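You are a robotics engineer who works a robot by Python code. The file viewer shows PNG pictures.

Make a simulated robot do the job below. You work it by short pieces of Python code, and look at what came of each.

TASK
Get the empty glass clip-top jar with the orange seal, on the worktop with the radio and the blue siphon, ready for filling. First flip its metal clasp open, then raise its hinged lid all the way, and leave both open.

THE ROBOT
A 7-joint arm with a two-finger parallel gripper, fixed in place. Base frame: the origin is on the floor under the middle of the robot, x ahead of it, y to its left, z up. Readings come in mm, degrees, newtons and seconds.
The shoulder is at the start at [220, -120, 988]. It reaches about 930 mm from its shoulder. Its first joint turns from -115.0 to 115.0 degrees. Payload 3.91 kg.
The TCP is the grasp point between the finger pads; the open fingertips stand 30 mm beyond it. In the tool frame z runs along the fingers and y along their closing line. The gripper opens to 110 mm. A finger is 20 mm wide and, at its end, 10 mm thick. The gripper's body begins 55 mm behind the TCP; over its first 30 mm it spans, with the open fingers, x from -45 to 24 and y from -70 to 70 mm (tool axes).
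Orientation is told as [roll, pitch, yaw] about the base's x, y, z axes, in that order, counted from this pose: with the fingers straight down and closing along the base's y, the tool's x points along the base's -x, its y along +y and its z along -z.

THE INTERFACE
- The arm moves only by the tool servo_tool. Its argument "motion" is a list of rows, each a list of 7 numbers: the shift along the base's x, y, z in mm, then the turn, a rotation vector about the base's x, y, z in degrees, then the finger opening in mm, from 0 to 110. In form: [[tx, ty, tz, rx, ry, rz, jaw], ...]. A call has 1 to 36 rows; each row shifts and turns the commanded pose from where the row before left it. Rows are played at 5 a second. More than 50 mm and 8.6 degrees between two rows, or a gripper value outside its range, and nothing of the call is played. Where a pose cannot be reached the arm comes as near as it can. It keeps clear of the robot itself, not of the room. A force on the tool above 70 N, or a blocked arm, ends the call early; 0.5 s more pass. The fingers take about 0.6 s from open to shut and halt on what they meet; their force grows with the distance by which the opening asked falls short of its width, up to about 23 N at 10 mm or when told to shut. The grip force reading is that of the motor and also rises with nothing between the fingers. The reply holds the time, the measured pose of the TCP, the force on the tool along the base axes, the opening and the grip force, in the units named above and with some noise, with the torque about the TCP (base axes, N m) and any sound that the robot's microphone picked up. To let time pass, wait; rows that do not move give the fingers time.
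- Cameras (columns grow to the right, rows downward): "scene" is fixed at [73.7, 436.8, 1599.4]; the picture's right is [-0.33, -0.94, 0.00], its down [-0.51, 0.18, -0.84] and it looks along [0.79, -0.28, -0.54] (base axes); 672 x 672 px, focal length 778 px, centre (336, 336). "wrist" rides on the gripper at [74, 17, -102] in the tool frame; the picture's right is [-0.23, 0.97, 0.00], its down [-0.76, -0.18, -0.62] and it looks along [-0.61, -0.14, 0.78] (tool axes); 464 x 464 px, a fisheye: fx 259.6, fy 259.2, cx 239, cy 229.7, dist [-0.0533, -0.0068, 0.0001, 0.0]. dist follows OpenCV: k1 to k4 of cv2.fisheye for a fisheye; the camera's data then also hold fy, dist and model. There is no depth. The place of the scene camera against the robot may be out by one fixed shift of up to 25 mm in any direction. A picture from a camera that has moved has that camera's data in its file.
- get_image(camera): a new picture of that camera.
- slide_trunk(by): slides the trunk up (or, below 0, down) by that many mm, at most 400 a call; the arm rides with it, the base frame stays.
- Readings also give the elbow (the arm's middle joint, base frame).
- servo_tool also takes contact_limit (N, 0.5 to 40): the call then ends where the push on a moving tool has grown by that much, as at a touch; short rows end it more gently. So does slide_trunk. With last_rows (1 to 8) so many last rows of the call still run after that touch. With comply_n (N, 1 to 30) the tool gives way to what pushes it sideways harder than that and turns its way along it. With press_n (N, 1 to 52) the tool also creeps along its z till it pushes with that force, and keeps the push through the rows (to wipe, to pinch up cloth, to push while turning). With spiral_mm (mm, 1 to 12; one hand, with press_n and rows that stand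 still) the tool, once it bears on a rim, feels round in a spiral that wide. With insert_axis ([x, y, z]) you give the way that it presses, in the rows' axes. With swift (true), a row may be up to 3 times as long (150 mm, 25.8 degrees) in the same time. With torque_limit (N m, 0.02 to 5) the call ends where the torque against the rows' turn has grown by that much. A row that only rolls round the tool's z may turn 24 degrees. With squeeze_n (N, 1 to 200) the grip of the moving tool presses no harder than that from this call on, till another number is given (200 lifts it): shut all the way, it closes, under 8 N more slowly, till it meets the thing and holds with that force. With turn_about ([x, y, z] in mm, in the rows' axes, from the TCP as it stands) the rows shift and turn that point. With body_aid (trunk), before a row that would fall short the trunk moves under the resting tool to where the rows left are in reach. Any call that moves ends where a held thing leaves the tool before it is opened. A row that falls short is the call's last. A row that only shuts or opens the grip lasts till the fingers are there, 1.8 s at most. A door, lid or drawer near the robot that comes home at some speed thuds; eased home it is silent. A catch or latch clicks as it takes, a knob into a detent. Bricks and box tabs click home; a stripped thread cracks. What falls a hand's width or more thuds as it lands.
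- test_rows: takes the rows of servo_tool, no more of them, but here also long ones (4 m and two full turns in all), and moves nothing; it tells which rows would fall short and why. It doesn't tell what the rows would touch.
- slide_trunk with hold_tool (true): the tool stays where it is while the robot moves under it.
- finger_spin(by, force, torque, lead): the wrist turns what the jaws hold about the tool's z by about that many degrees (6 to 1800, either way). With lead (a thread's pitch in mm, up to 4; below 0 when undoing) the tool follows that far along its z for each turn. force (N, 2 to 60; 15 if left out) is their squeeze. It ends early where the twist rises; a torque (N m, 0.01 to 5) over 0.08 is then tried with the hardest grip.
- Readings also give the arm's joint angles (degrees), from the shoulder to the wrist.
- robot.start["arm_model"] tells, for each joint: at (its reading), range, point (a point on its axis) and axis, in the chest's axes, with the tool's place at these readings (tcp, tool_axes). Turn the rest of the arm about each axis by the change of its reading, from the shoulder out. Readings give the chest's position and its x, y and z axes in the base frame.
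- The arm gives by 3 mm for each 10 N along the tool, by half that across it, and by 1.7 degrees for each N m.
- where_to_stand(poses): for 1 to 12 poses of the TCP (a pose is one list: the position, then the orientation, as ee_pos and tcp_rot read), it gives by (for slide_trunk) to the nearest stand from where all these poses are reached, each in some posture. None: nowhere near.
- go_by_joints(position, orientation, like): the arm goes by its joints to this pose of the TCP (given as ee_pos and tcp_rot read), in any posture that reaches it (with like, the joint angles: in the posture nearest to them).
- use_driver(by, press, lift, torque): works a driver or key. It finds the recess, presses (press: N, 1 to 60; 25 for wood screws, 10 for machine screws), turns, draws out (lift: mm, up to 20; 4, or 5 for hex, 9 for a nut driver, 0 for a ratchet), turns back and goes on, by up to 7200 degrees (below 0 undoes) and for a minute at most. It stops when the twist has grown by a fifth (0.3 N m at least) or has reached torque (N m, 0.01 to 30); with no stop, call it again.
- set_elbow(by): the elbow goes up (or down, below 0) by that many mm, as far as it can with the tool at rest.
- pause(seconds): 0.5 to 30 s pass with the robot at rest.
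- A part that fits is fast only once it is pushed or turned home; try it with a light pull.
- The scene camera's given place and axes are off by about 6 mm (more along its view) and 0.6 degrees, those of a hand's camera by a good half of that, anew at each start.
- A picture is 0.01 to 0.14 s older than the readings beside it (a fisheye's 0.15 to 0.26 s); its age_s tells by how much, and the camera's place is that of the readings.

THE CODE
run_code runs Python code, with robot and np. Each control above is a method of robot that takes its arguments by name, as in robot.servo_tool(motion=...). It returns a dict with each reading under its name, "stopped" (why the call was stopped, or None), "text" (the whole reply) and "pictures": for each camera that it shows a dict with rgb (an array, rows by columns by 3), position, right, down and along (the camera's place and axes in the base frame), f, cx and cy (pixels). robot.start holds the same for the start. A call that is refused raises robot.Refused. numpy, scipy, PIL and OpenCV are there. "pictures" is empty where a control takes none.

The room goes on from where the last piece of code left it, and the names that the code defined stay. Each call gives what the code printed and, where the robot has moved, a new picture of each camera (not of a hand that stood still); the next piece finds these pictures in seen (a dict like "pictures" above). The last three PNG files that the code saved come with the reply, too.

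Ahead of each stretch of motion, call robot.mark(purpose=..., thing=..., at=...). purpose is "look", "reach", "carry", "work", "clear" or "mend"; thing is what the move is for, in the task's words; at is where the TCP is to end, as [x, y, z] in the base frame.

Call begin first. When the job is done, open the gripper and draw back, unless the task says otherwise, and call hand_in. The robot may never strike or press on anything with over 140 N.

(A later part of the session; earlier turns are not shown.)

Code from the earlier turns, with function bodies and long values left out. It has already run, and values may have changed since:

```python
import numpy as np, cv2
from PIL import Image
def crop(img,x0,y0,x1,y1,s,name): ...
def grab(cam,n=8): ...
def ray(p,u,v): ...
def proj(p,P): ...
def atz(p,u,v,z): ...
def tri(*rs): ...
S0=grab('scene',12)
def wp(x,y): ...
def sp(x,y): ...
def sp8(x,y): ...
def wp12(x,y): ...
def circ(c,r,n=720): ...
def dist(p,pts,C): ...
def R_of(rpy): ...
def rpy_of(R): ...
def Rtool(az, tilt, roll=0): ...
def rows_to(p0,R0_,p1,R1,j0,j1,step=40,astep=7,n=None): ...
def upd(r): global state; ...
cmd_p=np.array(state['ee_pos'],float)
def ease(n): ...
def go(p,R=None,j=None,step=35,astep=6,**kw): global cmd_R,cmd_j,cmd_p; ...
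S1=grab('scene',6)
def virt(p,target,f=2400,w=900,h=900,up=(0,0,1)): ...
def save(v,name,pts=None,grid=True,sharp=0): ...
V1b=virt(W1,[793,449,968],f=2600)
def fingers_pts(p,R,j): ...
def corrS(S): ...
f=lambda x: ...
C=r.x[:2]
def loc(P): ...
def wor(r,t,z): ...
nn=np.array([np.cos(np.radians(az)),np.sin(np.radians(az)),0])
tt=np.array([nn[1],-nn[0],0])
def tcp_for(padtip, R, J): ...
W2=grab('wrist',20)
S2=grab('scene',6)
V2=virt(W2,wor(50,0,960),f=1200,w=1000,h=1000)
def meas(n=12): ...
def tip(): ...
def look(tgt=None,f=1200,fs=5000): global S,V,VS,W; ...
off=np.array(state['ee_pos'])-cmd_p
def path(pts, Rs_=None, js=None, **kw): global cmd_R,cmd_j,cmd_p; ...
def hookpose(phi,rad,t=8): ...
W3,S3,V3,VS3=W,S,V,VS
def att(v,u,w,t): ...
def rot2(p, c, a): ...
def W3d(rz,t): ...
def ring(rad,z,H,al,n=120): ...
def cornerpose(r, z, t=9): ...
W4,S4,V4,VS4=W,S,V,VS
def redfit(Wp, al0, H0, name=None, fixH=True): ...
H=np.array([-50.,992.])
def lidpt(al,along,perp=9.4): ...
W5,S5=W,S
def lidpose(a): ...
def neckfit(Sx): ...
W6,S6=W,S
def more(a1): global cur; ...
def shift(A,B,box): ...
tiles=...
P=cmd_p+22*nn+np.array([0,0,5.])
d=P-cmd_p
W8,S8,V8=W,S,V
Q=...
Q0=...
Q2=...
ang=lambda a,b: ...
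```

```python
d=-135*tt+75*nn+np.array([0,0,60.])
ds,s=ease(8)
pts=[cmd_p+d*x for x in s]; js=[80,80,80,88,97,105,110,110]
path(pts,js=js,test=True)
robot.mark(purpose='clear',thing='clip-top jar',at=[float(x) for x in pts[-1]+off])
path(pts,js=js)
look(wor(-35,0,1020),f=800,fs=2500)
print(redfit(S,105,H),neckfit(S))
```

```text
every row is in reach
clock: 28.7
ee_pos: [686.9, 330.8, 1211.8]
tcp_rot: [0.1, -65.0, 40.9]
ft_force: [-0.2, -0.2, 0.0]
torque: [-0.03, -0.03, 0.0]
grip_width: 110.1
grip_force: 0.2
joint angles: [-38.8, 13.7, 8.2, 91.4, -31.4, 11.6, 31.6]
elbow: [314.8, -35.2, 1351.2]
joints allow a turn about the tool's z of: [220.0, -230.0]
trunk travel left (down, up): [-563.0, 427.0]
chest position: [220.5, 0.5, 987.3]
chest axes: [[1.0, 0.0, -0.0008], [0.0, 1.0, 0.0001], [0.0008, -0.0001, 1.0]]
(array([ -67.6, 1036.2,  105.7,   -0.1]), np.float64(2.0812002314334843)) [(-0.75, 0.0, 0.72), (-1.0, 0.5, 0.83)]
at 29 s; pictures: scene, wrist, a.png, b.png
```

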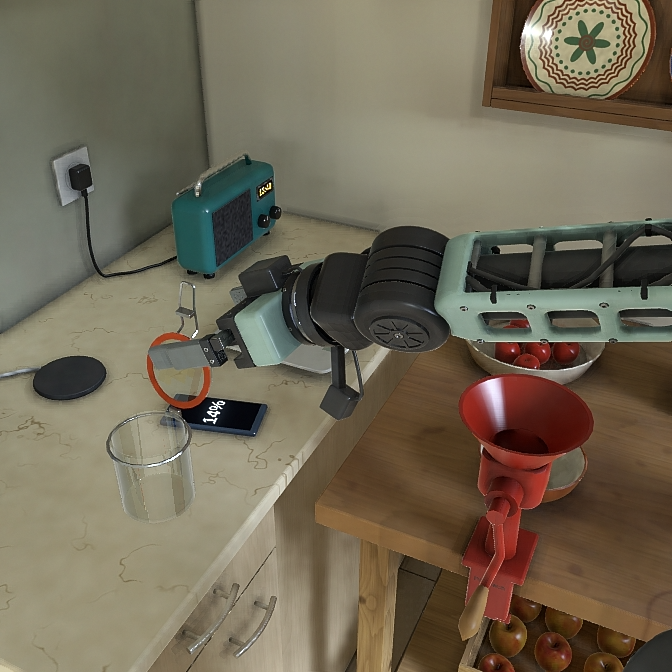

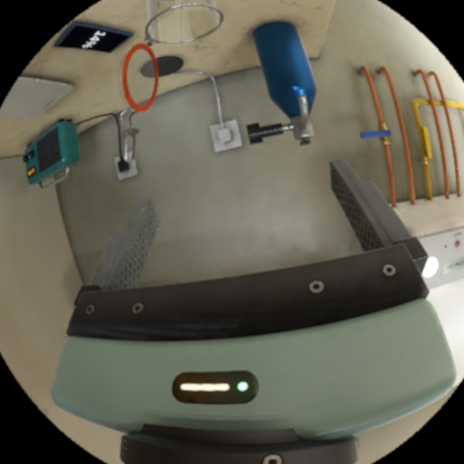

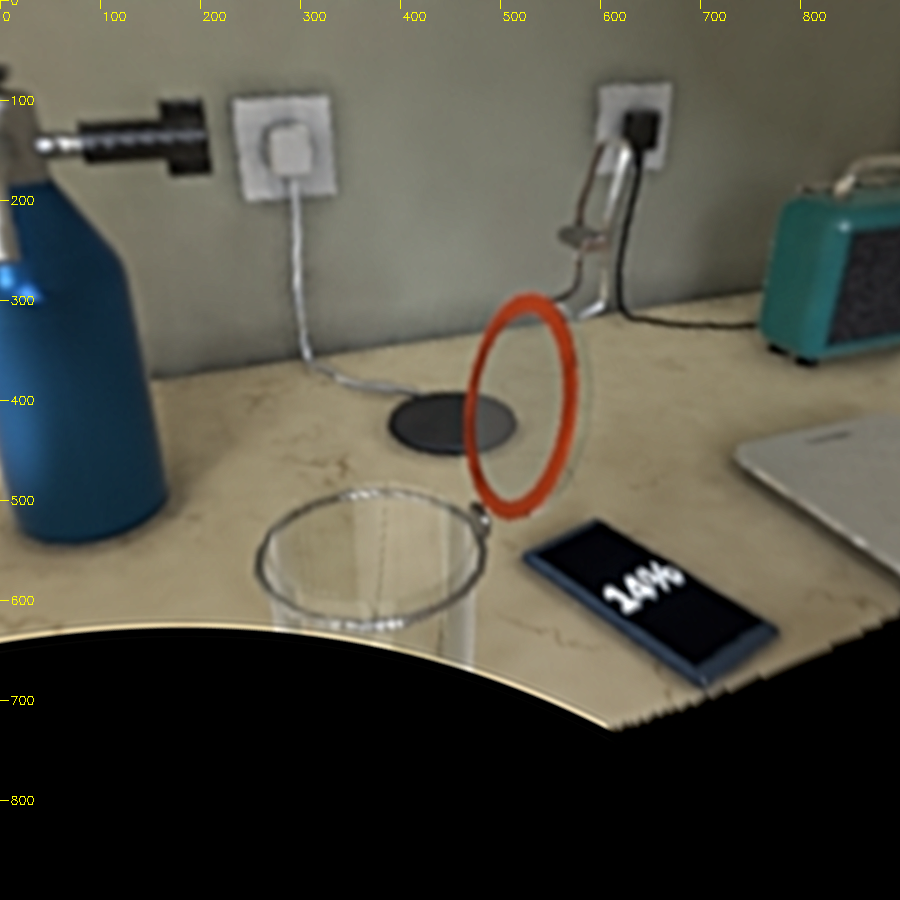

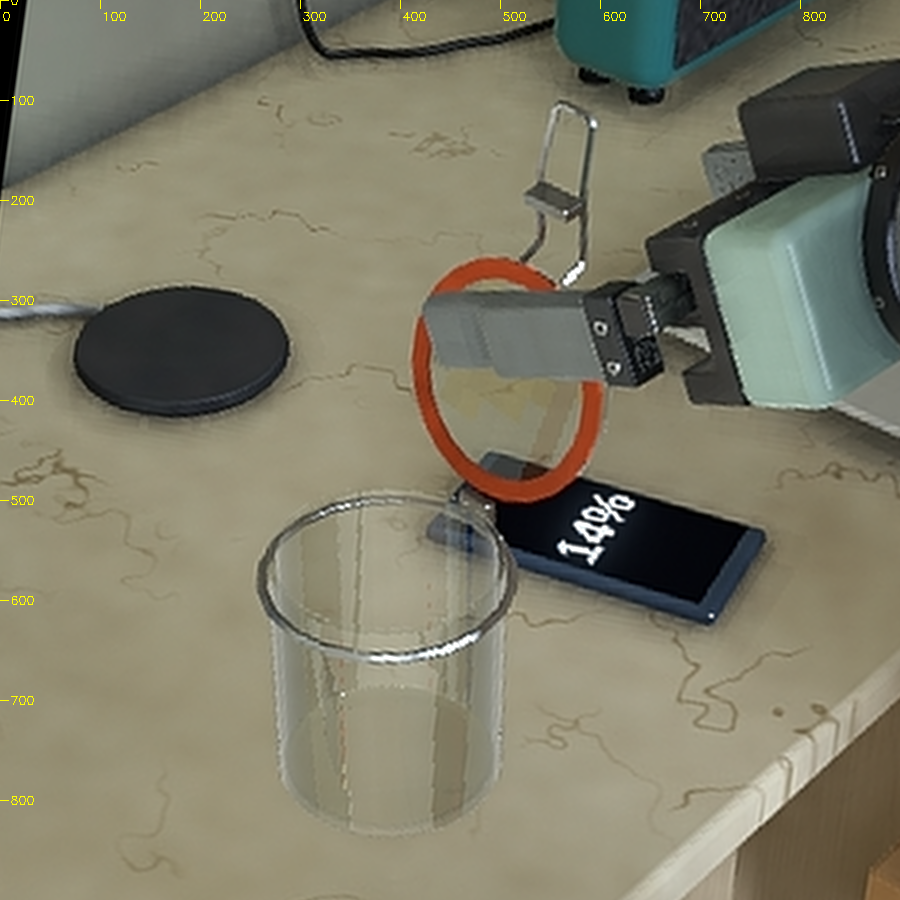

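Request:
hand_in()

```text
Handed in.
```

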